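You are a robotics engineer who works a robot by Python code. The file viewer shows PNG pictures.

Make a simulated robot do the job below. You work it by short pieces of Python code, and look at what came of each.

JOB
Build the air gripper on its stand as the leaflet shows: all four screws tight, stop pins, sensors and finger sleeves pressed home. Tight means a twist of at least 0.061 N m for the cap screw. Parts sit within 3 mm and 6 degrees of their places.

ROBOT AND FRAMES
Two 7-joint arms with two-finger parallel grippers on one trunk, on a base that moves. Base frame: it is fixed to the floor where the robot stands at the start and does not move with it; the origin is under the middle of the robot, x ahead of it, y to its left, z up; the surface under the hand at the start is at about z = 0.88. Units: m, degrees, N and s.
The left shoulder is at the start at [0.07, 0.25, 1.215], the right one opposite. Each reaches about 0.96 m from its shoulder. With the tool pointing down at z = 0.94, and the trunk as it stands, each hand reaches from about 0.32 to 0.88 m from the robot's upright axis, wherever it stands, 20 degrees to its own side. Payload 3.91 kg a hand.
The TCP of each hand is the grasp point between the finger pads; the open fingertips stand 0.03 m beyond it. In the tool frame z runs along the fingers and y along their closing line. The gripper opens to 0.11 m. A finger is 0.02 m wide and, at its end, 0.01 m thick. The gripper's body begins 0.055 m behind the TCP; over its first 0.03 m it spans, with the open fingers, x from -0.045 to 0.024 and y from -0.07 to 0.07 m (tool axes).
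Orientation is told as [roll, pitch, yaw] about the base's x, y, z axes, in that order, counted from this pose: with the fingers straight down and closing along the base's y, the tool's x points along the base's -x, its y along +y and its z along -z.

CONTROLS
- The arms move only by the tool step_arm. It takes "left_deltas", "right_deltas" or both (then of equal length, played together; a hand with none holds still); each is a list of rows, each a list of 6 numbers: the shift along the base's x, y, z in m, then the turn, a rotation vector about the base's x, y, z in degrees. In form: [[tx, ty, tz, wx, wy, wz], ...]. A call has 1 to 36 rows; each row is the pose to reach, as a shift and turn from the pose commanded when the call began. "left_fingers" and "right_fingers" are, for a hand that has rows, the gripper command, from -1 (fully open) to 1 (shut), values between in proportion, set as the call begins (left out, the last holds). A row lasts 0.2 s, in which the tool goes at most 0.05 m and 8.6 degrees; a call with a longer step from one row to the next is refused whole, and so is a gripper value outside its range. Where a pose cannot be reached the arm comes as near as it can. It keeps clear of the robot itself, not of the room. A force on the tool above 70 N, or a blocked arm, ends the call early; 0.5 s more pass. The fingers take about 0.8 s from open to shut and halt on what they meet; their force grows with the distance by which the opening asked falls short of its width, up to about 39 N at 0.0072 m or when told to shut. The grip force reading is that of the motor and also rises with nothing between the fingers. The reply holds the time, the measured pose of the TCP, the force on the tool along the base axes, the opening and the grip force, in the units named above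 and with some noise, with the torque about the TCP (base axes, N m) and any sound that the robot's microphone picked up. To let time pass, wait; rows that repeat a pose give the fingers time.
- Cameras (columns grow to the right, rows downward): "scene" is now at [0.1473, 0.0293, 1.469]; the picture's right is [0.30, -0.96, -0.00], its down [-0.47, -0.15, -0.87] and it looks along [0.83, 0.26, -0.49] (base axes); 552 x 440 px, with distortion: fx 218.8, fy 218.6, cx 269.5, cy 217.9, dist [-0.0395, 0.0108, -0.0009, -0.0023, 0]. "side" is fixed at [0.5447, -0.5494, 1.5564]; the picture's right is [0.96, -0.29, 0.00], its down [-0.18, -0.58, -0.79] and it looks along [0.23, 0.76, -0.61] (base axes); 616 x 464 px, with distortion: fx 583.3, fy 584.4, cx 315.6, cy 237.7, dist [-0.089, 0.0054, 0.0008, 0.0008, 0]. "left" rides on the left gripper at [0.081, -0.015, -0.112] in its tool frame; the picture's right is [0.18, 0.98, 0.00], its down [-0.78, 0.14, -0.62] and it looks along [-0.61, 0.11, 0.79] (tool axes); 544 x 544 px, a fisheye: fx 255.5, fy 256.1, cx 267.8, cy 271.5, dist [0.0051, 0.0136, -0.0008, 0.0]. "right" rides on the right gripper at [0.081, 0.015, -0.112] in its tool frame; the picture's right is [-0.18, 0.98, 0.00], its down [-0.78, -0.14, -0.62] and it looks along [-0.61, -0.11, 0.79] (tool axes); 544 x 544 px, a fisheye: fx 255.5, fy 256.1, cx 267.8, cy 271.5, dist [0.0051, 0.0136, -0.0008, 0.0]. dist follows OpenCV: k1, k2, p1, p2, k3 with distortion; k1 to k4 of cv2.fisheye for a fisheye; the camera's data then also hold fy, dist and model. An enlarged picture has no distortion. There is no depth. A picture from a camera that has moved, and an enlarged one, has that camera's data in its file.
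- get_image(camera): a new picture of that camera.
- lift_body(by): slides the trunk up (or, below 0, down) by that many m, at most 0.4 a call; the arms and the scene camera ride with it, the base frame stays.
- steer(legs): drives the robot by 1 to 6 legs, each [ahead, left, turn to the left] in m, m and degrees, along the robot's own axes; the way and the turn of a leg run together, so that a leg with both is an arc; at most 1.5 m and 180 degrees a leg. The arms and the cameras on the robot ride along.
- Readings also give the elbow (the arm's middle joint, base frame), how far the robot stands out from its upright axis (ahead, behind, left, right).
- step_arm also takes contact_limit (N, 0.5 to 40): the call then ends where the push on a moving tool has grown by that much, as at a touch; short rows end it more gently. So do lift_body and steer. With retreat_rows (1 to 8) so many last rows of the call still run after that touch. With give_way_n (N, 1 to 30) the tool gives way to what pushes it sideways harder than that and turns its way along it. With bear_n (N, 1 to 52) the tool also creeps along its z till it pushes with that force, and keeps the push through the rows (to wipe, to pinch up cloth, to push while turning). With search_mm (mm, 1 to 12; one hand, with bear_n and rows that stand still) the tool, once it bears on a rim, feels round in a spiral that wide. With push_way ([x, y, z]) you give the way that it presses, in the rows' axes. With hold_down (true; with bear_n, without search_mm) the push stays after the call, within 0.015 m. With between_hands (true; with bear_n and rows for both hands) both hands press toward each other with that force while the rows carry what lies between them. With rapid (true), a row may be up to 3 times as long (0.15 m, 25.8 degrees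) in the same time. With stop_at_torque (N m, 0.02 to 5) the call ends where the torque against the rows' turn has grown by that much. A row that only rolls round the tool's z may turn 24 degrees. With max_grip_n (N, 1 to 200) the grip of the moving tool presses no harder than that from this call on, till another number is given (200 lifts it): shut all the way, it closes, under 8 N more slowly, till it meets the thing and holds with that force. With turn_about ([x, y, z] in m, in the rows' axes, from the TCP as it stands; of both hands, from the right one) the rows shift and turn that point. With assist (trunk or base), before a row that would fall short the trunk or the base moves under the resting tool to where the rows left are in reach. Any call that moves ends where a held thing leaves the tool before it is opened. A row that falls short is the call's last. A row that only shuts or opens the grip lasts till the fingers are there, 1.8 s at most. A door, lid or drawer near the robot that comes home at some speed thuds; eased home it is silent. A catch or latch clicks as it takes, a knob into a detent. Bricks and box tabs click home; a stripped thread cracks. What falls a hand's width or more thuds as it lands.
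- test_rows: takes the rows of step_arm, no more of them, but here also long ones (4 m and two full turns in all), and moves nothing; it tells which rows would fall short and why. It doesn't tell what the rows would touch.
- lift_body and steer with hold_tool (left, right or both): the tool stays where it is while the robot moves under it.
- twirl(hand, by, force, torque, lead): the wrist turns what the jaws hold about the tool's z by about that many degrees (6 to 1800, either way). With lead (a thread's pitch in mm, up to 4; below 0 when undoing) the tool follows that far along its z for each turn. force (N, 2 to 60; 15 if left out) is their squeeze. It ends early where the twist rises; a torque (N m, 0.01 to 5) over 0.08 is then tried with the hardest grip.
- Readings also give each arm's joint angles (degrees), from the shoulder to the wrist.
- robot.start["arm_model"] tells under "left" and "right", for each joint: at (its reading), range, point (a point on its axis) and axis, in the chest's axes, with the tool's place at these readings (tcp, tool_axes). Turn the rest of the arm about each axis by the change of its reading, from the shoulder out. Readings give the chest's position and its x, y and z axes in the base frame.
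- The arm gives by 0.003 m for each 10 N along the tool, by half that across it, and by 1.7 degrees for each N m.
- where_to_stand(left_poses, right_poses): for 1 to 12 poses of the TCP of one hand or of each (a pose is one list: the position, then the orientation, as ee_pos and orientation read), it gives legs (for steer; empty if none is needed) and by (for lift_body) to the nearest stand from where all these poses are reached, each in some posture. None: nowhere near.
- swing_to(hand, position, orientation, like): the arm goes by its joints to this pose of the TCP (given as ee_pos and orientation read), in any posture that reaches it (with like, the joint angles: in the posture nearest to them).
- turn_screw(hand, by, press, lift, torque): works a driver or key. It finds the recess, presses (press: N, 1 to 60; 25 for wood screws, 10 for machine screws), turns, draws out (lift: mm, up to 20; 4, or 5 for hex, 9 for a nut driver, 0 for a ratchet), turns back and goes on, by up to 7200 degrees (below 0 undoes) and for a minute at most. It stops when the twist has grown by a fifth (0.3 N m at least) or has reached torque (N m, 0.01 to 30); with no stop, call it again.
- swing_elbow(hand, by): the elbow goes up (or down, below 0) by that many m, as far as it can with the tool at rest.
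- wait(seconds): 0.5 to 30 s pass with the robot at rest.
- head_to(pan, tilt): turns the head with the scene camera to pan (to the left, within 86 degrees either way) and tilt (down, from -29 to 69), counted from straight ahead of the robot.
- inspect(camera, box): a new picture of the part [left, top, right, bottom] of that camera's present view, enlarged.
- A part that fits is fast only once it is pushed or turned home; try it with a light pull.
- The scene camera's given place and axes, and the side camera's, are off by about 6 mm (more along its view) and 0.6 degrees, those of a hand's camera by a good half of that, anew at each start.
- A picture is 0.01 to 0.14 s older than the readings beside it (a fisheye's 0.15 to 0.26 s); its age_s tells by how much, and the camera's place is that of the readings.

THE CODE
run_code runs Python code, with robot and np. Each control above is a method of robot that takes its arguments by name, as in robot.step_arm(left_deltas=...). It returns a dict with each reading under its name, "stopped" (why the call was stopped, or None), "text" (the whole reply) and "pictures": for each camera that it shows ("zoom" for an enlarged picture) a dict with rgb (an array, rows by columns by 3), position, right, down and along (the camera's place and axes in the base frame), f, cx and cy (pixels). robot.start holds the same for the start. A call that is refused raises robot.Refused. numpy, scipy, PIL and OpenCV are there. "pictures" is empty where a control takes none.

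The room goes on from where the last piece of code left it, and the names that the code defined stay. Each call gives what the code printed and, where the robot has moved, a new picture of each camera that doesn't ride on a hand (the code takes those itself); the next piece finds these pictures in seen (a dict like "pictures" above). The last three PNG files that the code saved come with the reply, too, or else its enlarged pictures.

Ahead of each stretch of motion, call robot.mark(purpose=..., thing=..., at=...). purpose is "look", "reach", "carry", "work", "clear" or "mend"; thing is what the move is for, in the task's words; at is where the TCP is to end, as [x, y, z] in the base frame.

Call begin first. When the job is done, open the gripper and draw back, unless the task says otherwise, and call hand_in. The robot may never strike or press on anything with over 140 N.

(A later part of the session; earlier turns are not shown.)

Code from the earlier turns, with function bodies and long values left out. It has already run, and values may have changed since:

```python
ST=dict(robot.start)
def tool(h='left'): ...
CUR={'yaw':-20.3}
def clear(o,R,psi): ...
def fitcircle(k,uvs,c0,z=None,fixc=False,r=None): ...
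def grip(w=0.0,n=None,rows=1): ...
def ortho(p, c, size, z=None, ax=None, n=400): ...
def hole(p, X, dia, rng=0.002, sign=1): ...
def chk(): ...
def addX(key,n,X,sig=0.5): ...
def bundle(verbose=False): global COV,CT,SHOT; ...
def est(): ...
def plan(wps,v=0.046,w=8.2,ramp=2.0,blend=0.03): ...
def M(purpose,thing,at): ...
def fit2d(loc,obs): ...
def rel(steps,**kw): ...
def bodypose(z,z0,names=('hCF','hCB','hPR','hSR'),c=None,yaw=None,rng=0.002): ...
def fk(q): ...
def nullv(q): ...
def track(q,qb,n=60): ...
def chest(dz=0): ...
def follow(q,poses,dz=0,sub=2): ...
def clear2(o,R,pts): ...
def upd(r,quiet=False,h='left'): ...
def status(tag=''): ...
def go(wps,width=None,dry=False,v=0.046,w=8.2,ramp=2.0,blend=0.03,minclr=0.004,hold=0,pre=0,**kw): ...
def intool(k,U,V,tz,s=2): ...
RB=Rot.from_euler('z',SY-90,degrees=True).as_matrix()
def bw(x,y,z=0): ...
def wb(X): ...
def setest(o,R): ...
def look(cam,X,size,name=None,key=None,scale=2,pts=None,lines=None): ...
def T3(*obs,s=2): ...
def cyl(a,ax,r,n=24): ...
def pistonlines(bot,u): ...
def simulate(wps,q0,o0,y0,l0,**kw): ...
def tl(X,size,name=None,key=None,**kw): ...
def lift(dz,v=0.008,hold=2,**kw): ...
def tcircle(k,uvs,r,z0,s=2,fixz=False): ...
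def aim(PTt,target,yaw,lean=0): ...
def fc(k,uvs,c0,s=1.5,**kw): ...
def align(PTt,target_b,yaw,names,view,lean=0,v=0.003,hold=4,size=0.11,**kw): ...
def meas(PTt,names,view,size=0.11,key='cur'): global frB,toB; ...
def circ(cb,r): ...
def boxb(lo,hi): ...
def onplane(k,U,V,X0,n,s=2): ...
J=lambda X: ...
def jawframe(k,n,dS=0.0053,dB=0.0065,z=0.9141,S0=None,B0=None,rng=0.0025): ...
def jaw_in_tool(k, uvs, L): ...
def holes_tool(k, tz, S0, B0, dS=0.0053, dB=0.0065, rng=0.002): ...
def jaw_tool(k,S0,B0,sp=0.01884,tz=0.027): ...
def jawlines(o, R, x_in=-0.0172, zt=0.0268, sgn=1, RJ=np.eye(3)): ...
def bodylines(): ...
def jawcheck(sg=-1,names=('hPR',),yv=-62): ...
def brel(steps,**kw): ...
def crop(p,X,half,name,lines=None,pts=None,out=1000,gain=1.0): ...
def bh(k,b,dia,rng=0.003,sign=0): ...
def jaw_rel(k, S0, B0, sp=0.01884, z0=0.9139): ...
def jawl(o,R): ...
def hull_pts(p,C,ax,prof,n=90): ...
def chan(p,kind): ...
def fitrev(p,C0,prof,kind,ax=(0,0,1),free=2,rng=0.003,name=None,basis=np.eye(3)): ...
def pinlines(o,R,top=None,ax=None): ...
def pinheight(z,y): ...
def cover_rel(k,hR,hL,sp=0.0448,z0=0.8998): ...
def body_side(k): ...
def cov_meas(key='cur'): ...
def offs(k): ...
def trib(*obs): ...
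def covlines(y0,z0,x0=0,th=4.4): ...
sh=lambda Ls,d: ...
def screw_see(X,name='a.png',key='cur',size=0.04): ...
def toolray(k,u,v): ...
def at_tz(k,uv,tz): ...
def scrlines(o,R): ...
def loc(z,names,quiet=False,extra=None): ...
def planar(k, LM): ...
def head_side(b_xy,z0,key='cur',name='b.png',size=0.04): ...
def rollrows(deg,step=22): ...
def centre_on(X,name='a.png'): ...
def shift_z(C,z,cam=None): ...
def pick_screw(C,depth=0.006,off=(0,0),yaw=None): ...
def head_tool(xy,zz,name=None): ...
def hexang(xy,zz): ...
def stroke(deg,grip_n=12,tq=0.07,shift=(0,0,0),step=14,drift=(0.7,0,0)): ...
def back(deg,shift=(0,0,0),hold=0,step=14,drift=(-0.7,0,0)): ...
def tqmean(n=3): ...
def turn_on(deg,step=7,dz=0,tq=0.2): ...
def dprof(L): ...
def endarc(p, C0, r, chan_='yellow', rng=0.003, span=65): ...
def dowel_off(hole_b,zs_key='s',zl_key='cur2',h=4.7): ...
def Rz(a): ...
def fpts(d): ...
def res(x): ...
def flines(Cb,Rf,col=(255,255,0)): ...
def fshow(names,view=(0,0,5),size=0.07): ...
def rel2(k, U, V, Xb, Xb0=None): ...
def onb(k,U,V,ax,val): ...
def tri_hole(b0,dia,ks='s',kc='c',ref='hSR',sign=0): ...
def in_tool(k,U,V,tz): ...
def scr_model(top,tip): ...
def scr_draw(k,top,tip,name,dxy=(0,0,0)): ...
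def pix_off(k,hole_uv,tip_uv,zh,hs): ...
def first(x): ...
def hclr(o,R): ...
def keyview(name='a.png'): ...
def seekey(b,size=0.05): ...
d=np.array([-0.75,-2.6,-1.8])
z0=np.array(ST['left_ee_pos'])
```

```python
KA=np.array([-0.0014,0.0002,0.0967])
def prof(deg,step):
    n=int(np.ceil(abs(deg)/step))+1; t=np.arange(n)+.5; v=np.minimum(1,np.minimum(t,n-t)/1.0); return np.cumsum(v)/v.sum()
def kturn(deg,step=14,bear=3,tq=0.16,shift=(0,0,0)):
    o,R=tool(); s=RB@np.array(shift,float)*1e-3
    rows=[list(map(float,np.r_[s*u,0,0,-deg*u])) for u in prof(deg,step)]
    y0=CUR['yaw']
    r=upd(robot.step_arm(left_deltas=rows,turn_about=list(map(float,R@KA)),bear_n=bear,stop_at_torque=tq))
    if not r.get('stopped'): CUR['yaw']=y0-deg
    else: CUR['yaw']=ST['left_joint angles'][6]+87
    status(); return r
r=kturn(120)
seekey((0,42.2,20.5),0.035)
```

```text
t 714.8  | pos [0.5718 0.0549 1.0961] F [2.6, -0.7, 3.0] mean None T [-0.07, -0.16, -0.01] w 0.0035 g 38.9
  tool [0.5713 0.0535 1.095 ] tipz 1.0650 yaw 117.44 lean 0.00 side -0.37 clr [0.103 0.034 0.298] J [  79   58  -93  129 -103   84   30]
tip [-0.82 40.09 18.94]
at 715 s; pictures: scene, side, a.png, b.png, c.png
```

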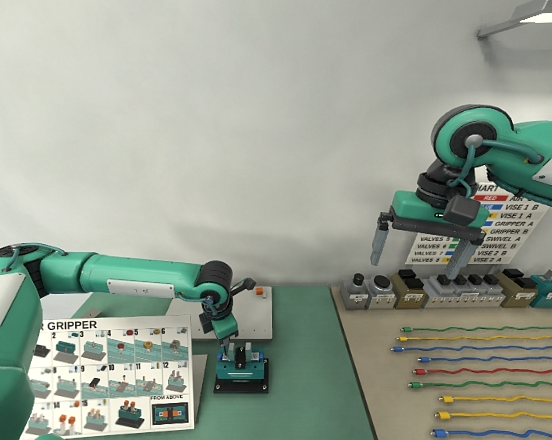

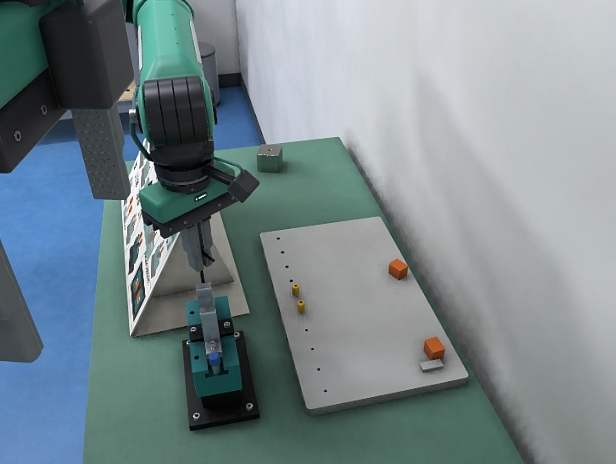

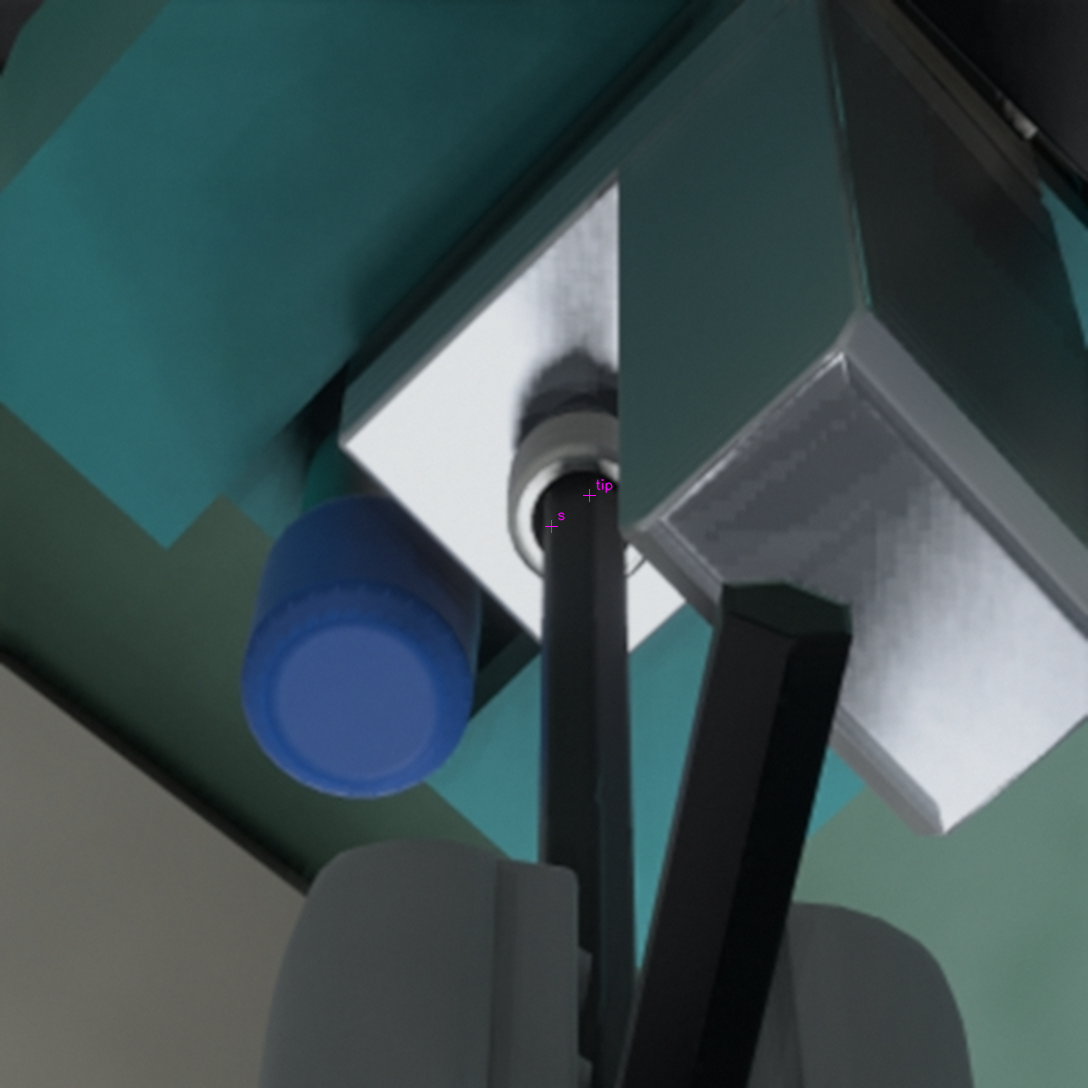

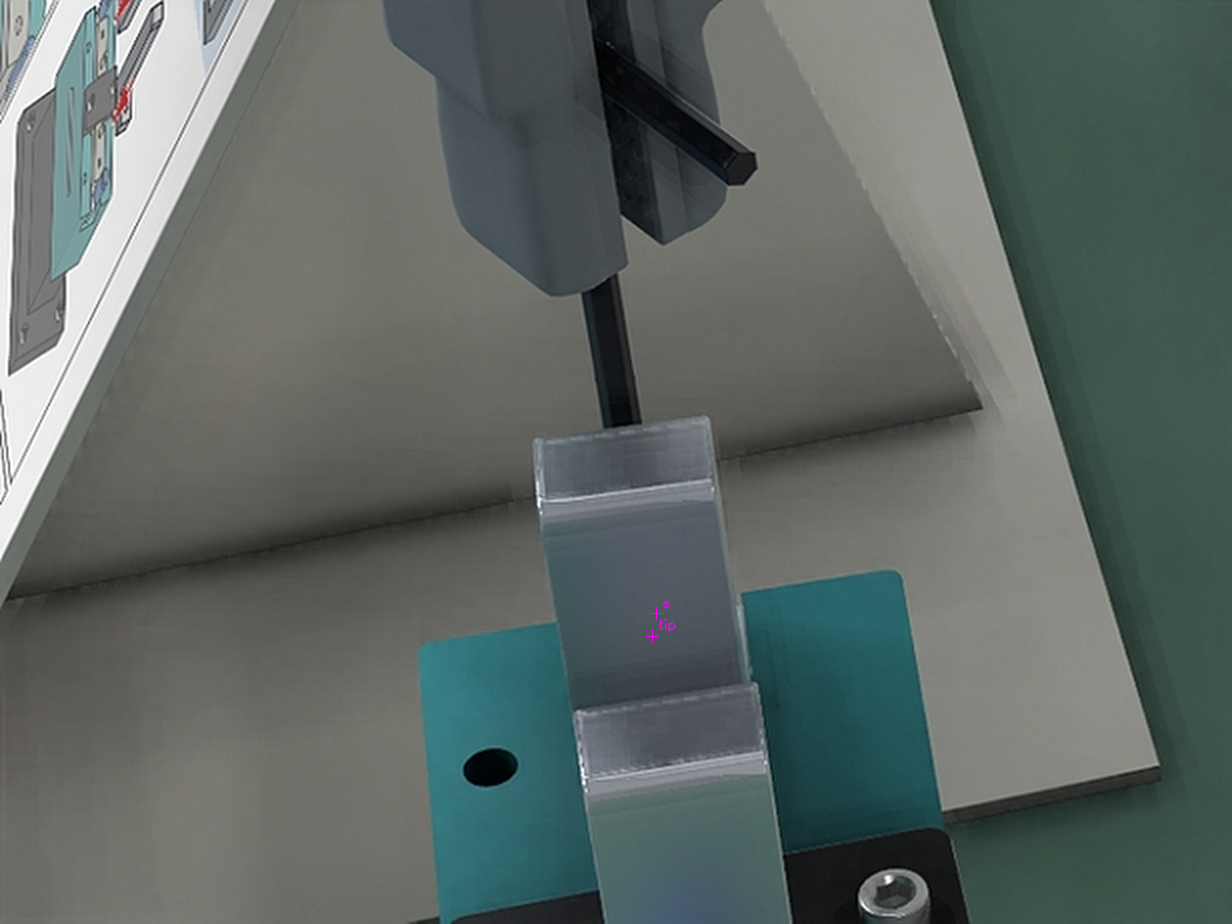

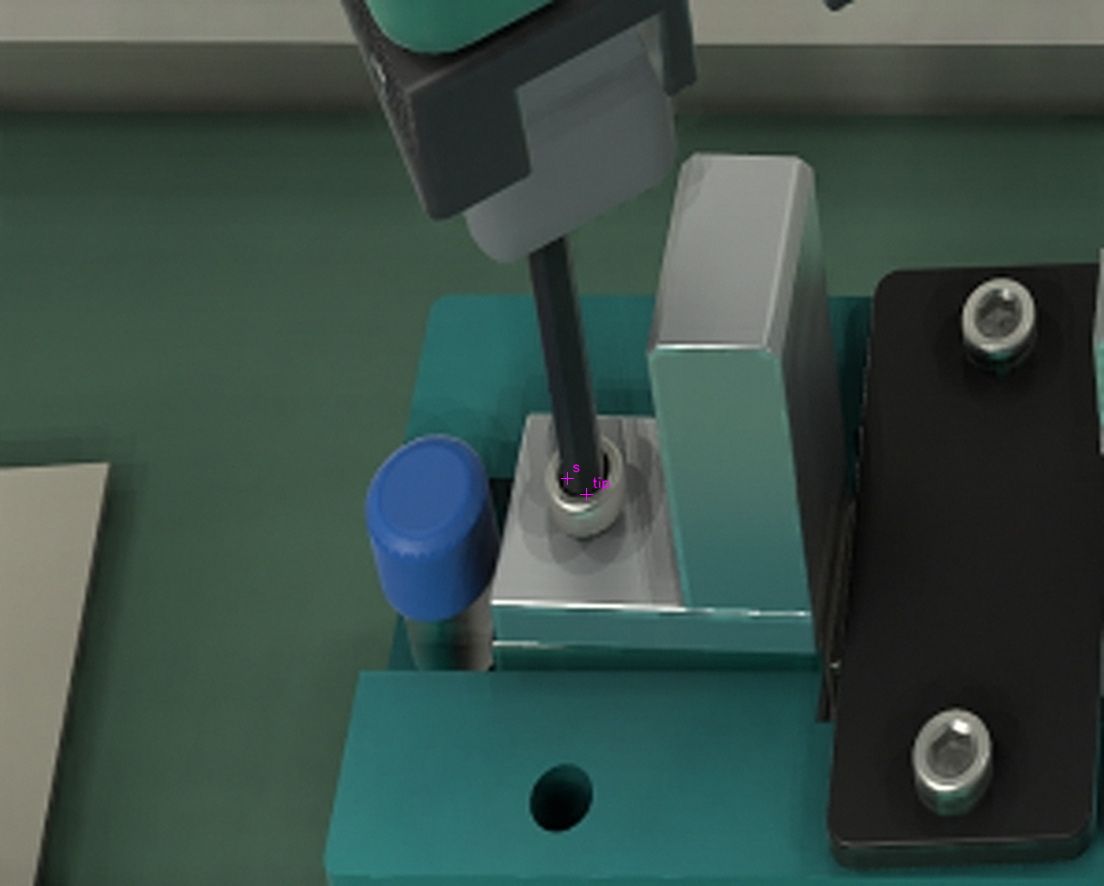

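```python
KA=np.array([-0.00125,0.0005,0.0967])
r=kturn(180,shift=(0.7,0.2,0))
seekey((0,42.0,20.0),0.035)
```

```text
t 718.1  | pos [0.5707 0.0567 1.0949] F [0.6, -0.5, 4.1] mean None T [-0.06, -0.05, -0.01] w 0.0035 g 39.2
  tool [0.5714 0.0561 1.0943] tipz 1.0643 yaw -62.80 lean -0.07 side -0.11 clr [0.104 0.032 0.319] J [  82   58  -97  129 -102   82 -150]
tip [ 0.48 39.7  18.2 ]
at 718 s; pictures: scene, side, a.png, b.png, c.png
```

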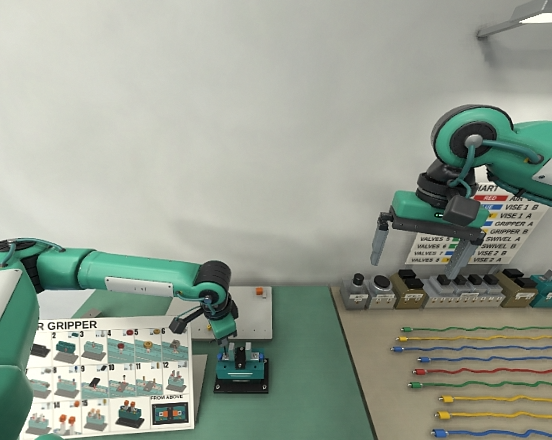

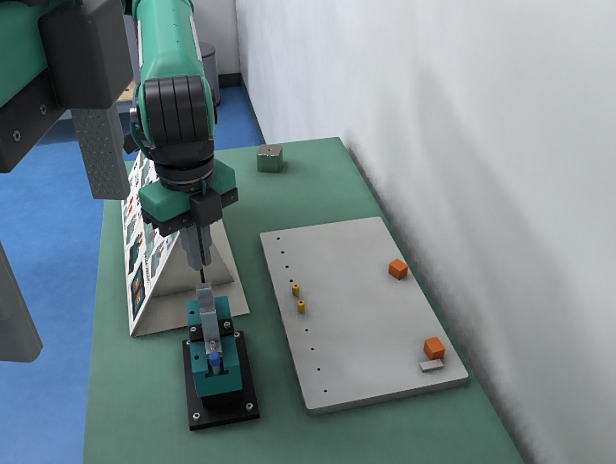

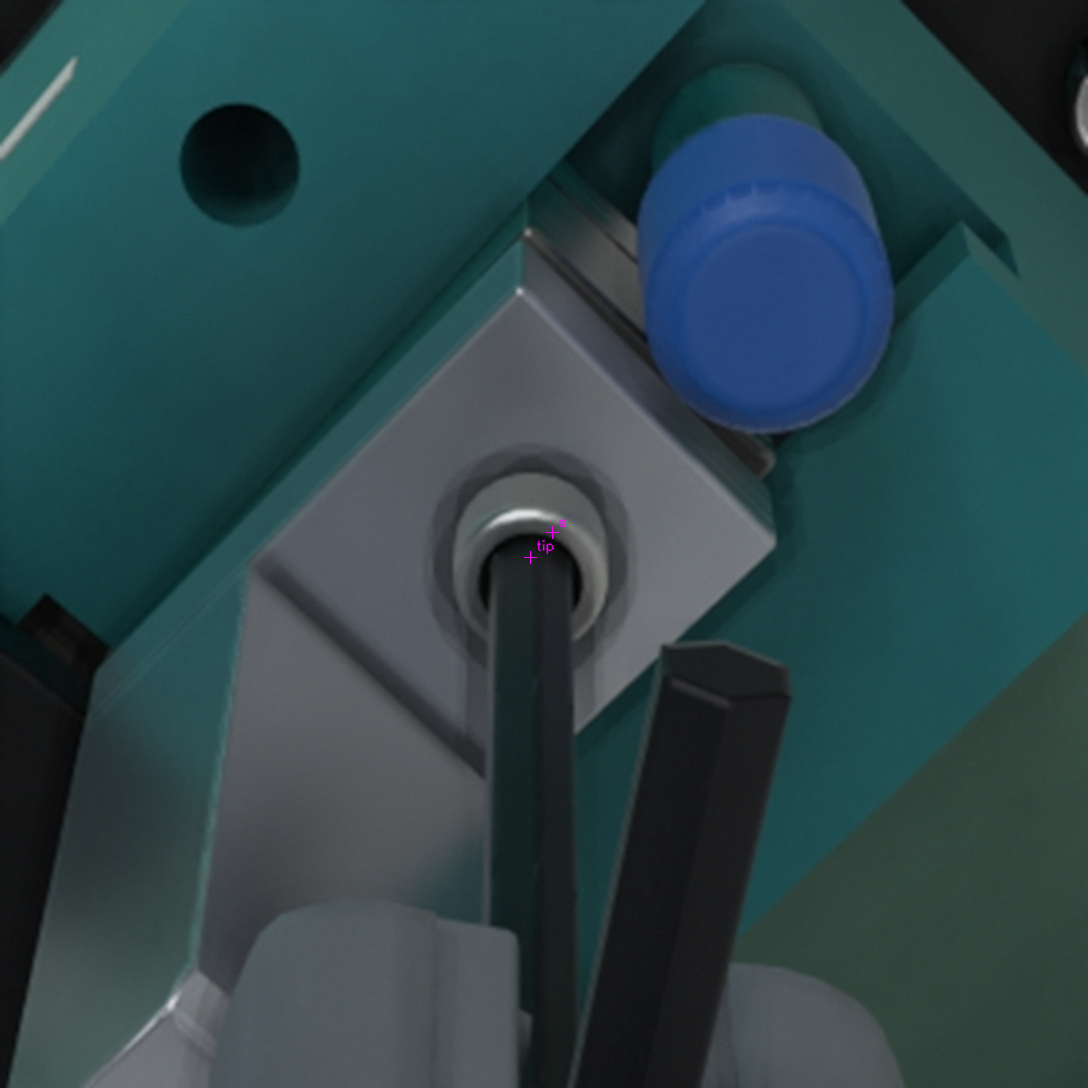

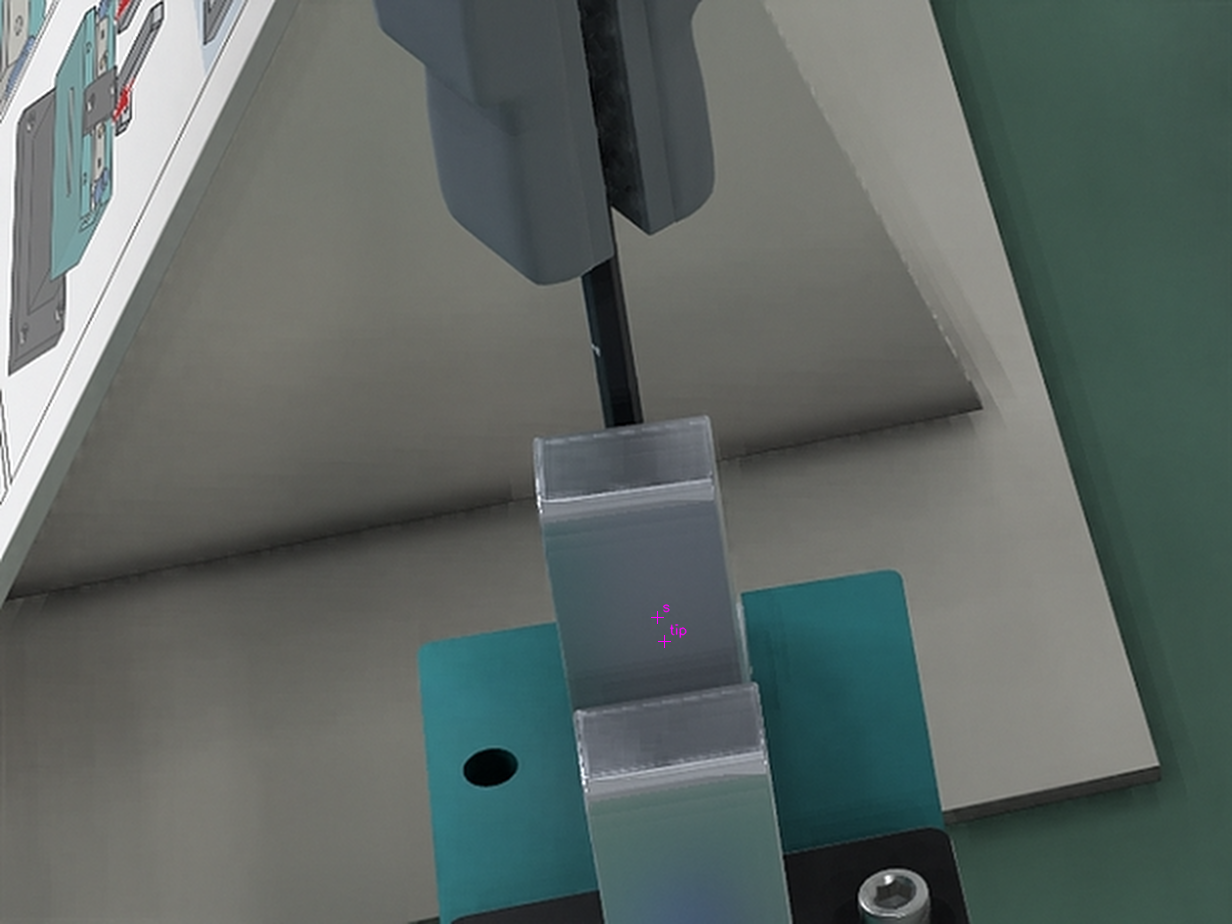

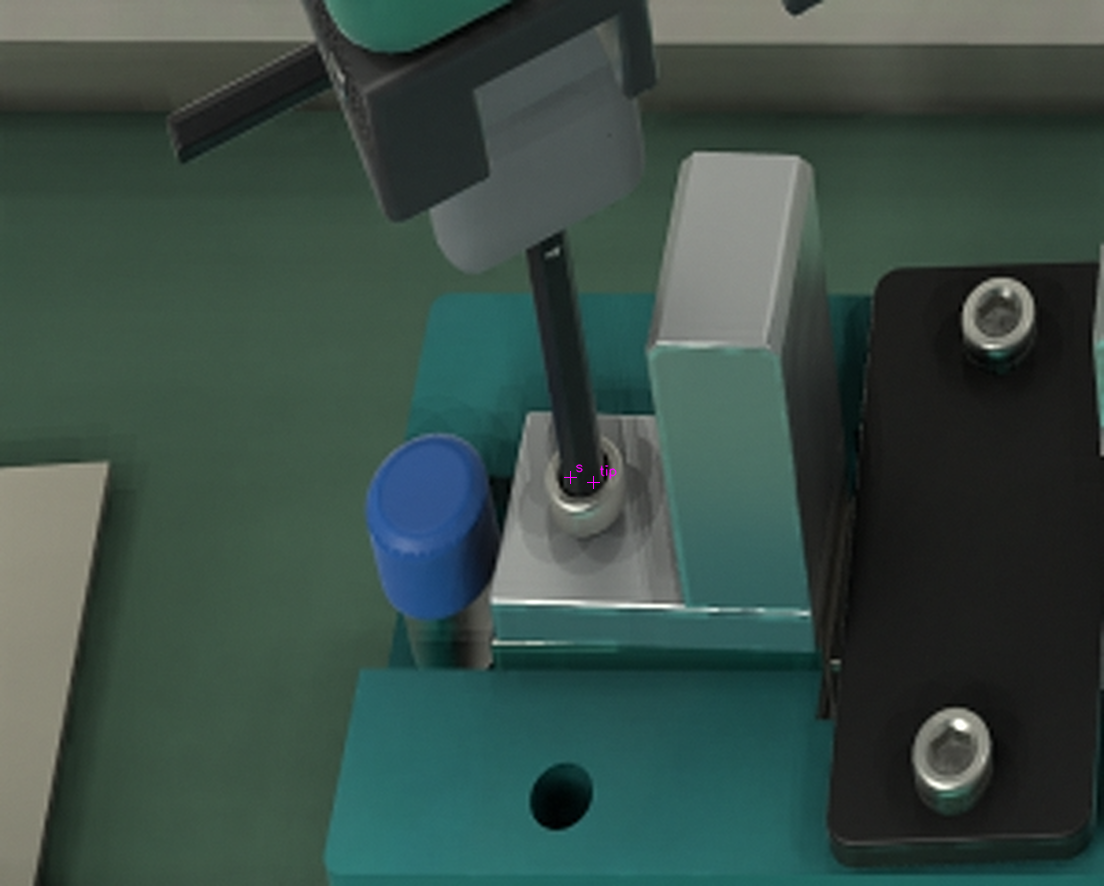

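```python
def kback(deg,up=5.2,step=14,shift=(0,0,0),hold=2):
    o,R=tool(); s=RB@np.array(shift,float)*1e-3; U=np.array([0,0,up*1e-3])
    rows=[list(map(float,np.r_[U*0.6,0,0,2])),list(map(float,np.r_[U,0,0,3]))]+[list(map(float,np.r_[U+s*u,0,0,3+(deg-3)*u])) for u in prof(deg-3,step)]
    rows+=[rows[-1]]*hold
    y0=CUR['yaw']; r=upd(robot.step_arm(left_deltas=rows,turn_about=list(map(float,R@KA)))); CUR['yaw']=y0+deg; status(); return r
r=kback(303,shift=(0.2,0,0))
seekey((0,42.0,20.0),0.035)
```

```text
t 723.5  | pos [0.5713 0.058  1.0986] F [-0.1, 0.2, -0.1] mean [0.11, 0.04, -0.52] T [-0.03, -0.02, 0.0] w 0.0035 g 38.9
  tool [0.5733 0.0581 1.0972] tipz 1.0672 yaw 240.61 lean 0.10 side -0.15 clr [0.096 0.047 0.316] J [  69   58  -81  129 -104   90  151]
tip [ 0.58 41.46 21.13]
at 724 s; pictures: scene, side, a.png, b.png, c.png
```

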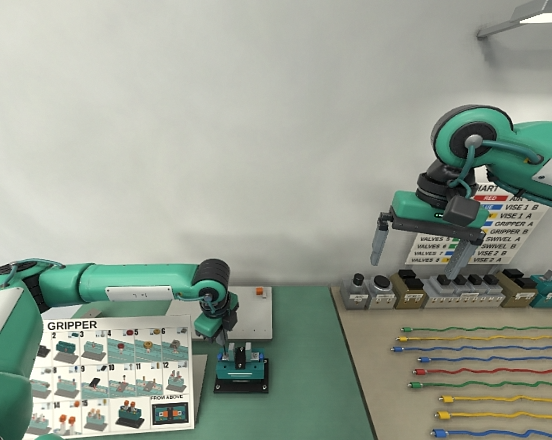

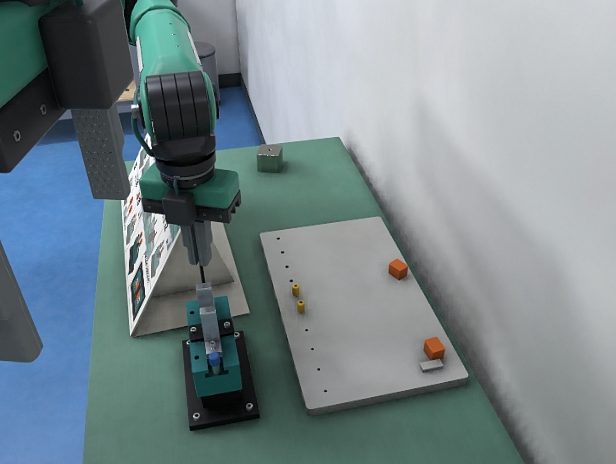

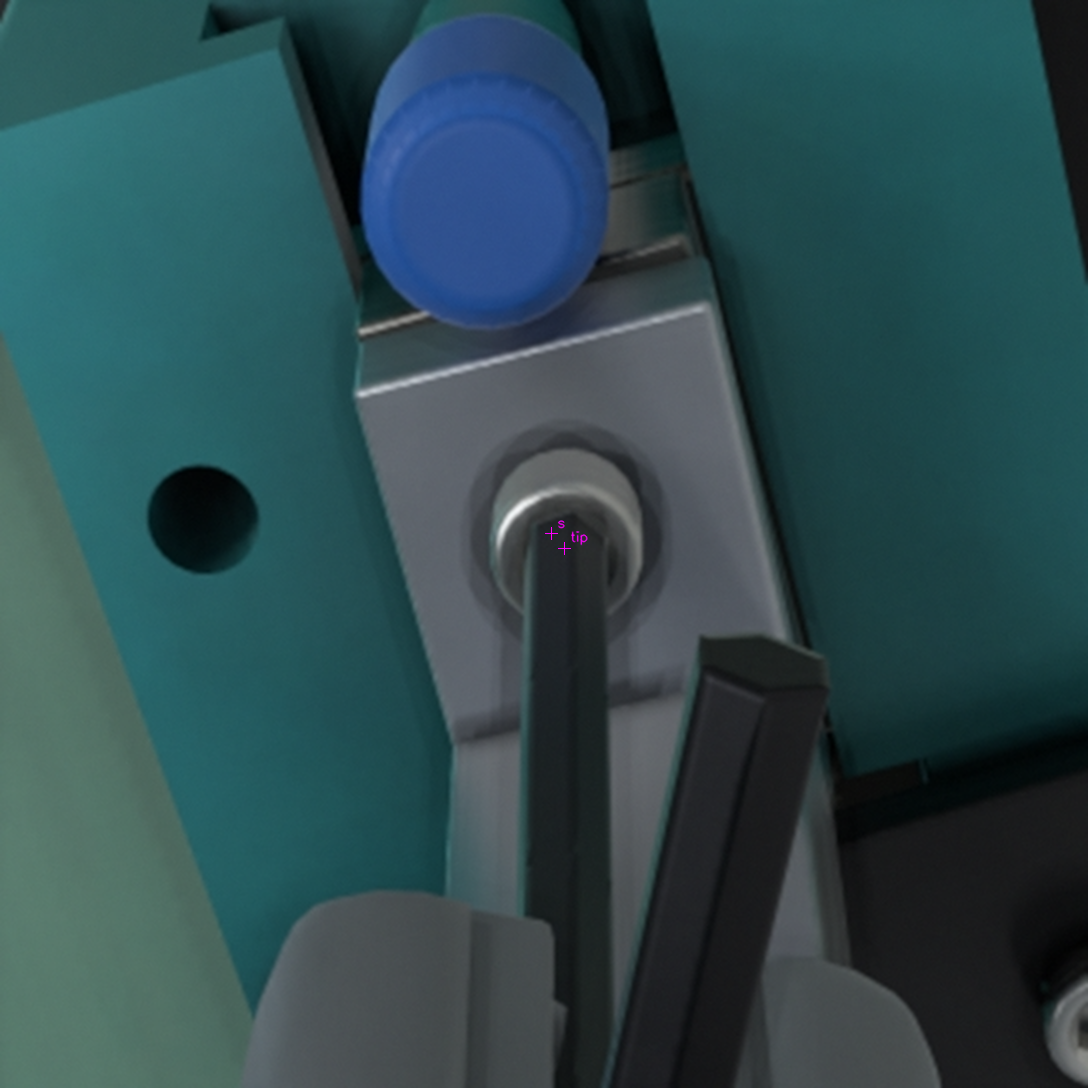

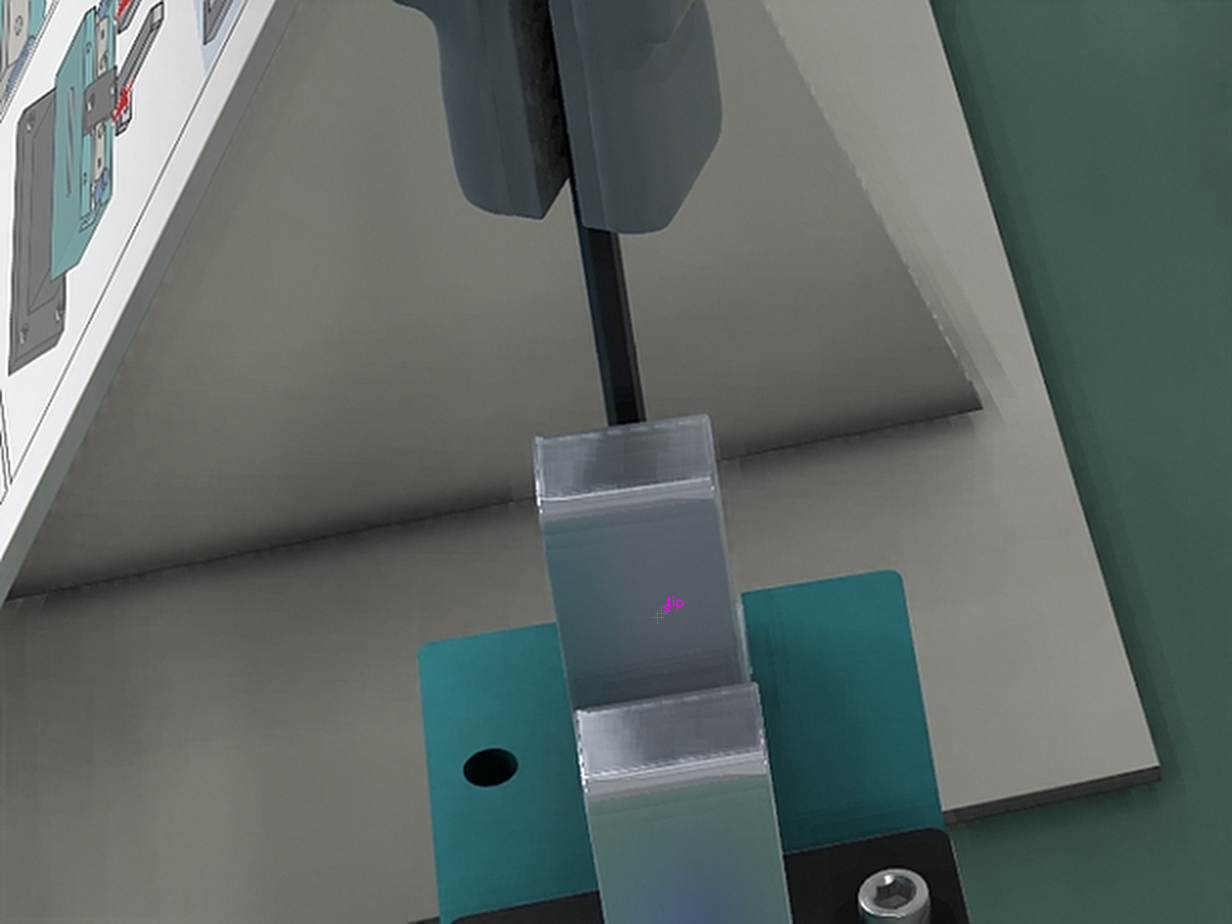

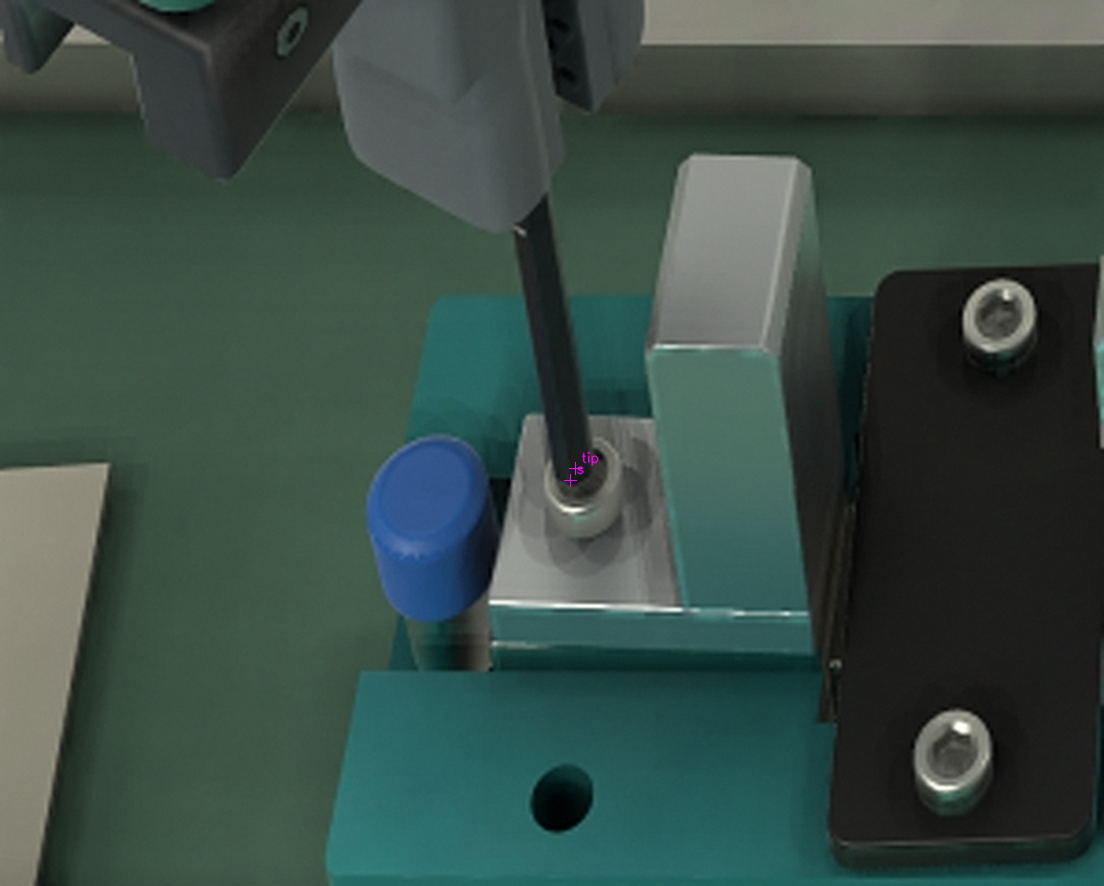

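```python
print(pix_off('cur',(567,555),(566,547),20.0,[1,2,3]))
print(pix_off('c',(584,474),(571,458),20.0,[1,2,3]))
def kin(shift=(0,0,0),n=5,bear=4):
    z0=np.array(ST['left_ee_pos'])
    if np.linalg.norm(shift)>0:
        s=list(map(float,RB@np.array(shift,float)*1e-3))+[0.]*3; upd(robot.step_arm(left_deltas=[s]),True)
    r=rel([[0,0,0]]*n,bear_n=bear); print('sank',((np.array(ST['left_ee_pos'])-z0)*1e3).round(1)); return r
kin((-0.35,-1.0,-0.5))
seekey((0,42.0,20.0),0.035)
```

```text
[(1, array([0.17, 0.82])), (2, array([0.28, 1.2 ])), (3, array([0.39, 1.59]))]
[(1, array([1.12, 1.51])), (2, array([0.58, 1.32])), (3, array([0.04, 1.14]))]
t 725.1  | pos [0.5727 0.0572 1.0959] F [1.2, 1.0, 2.6] mean [0.03, 0.28, 0.79] T [0.03, -0.09, 0.0] w 0.0035 g 38.7
  tool [0.5728 0.0586 1.0954] tipz 1.0654 yaw 240.49 lean -0.00 side -0.02 clr [0.096 0.046 0.317] J [  69   58  -81  129 -105   90  151]
sank [ 1.4 -0.8 -2.7]
tip [ 0.28 42.01 19.31]
at 725 s; pictures: scene, side, a.png, b.png, c.png
```

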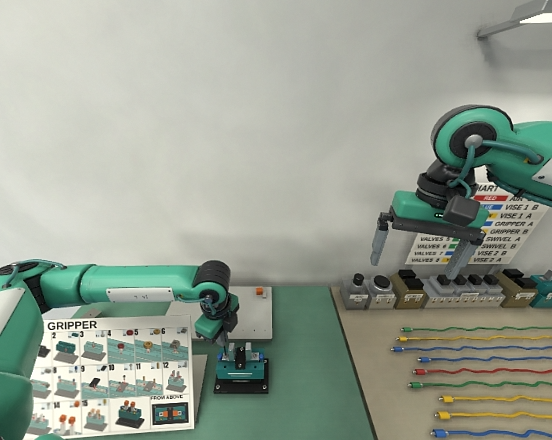

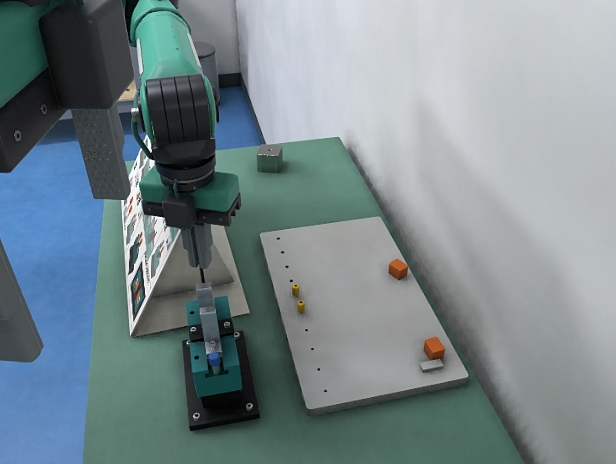

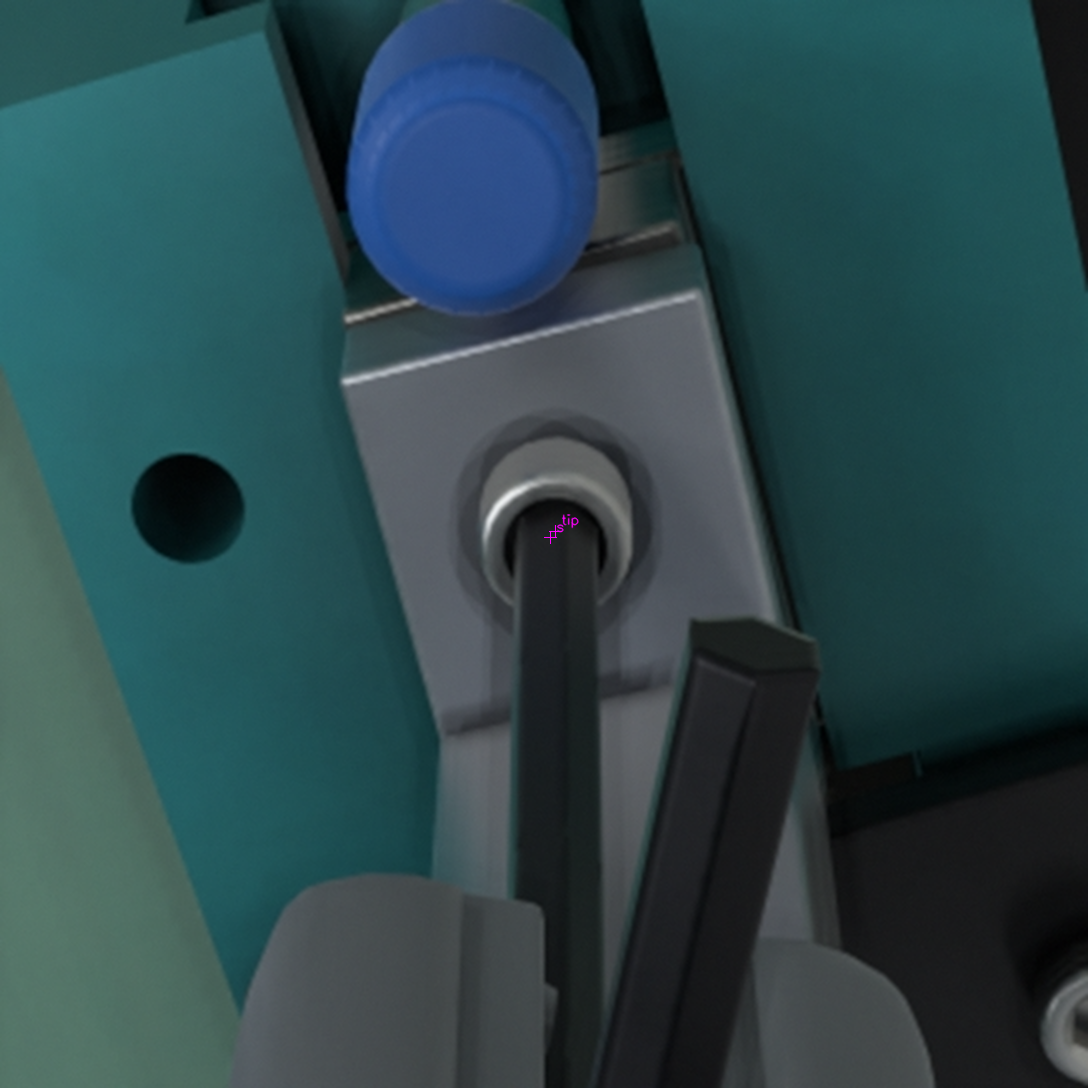

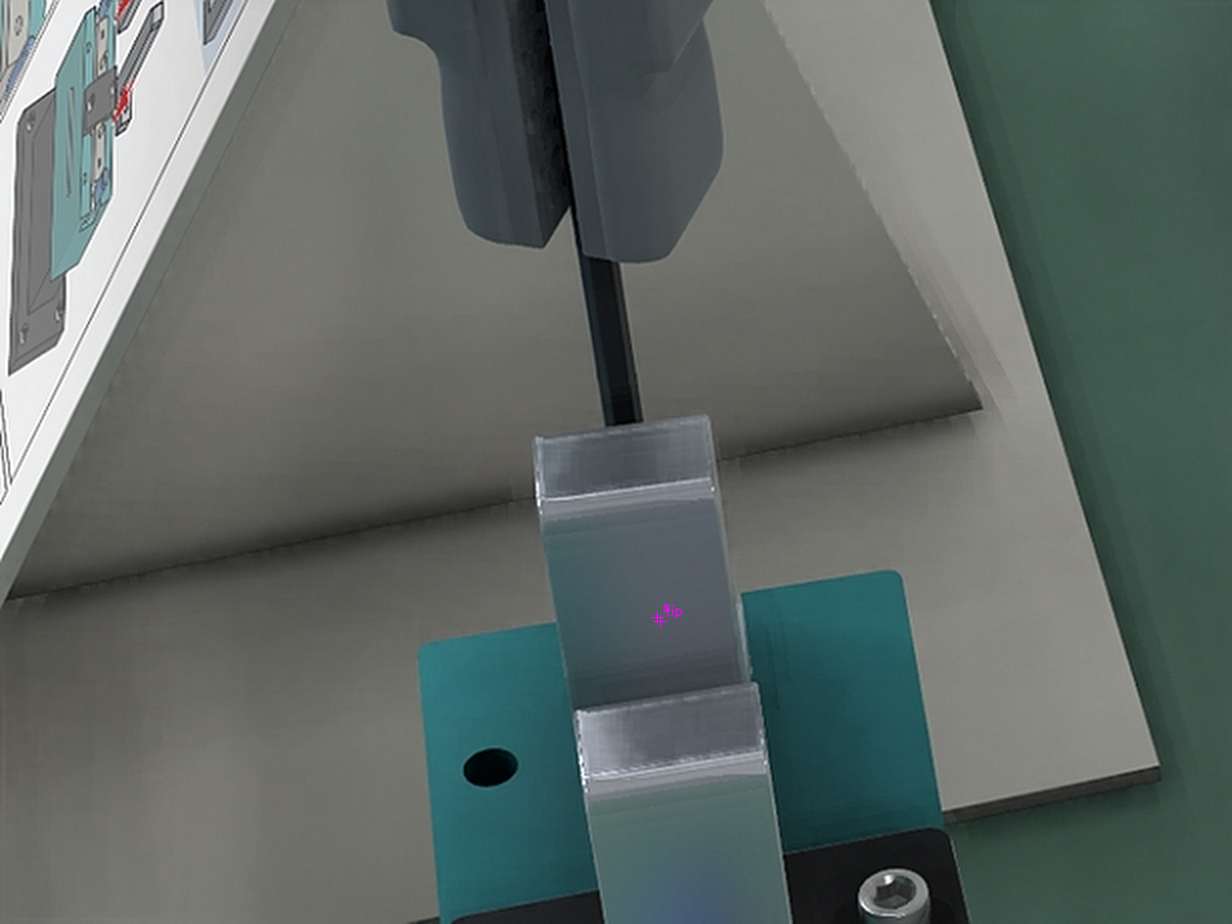

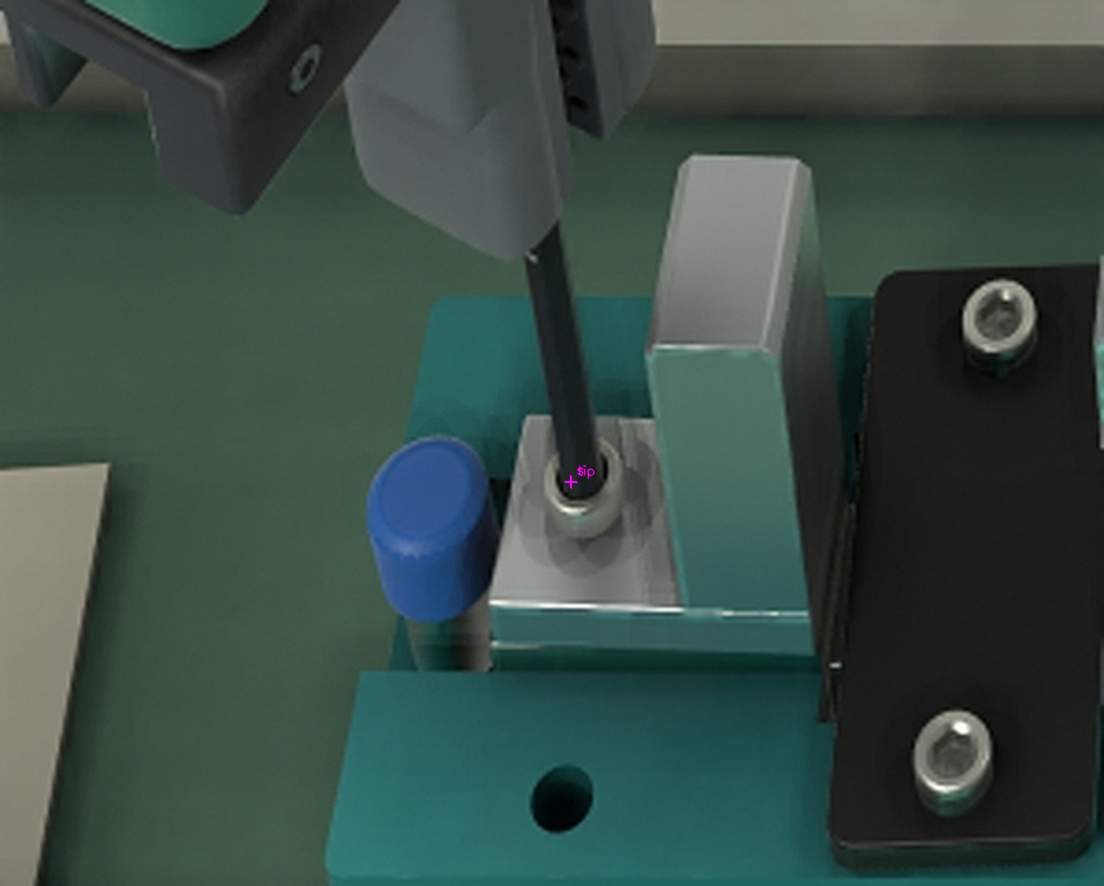

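```python
r=kturn(300,shift=(0.6,0.3,0))
look('scene',bw(0,42,28),0.08,'d.png','c0')
if not r.get('stopped') and abs(ST['left_torque'][1])<0.3:
    r=kback(303,shift=(-0.1,-0.8,0))
    seekey((0,42.0,19.3),0.035)
```

```text
t 730.3  | pos [0.5697 0.0562 1.0954] F [-0.3, 0.2, 3.3] mean None T [0.02, -0.04, 0.03] w 0.0035 g 38.7
  tool [0.5725 0.057  1.0946] tipz 1.0646 yaw -59.86 lean -0.09 side -0.17 clr [0.101 0.029 0.318] J [  77   58  -91  129 -103   85 -148]
t 735.8  | pos [0.5728 0.0556 1.0976] F [-0.4, 0.9, -0.2] mean [0.31, 0.38, 0.27] T [-0.05, -0.03, -0.03] w 0.0035 g 39.1
  tool [0.5739 0.0558 1.0971] tipz 1.0671 yaw 243.36 lean 0.04 side -0.28 clr [0.069 0.051 0.315] J [  61   56  -72  129 -106   95  153]
tip [ 1.24 39.35 21.01]
at 736 s; pictures: scene, side, a.png, b.png, c.png
```

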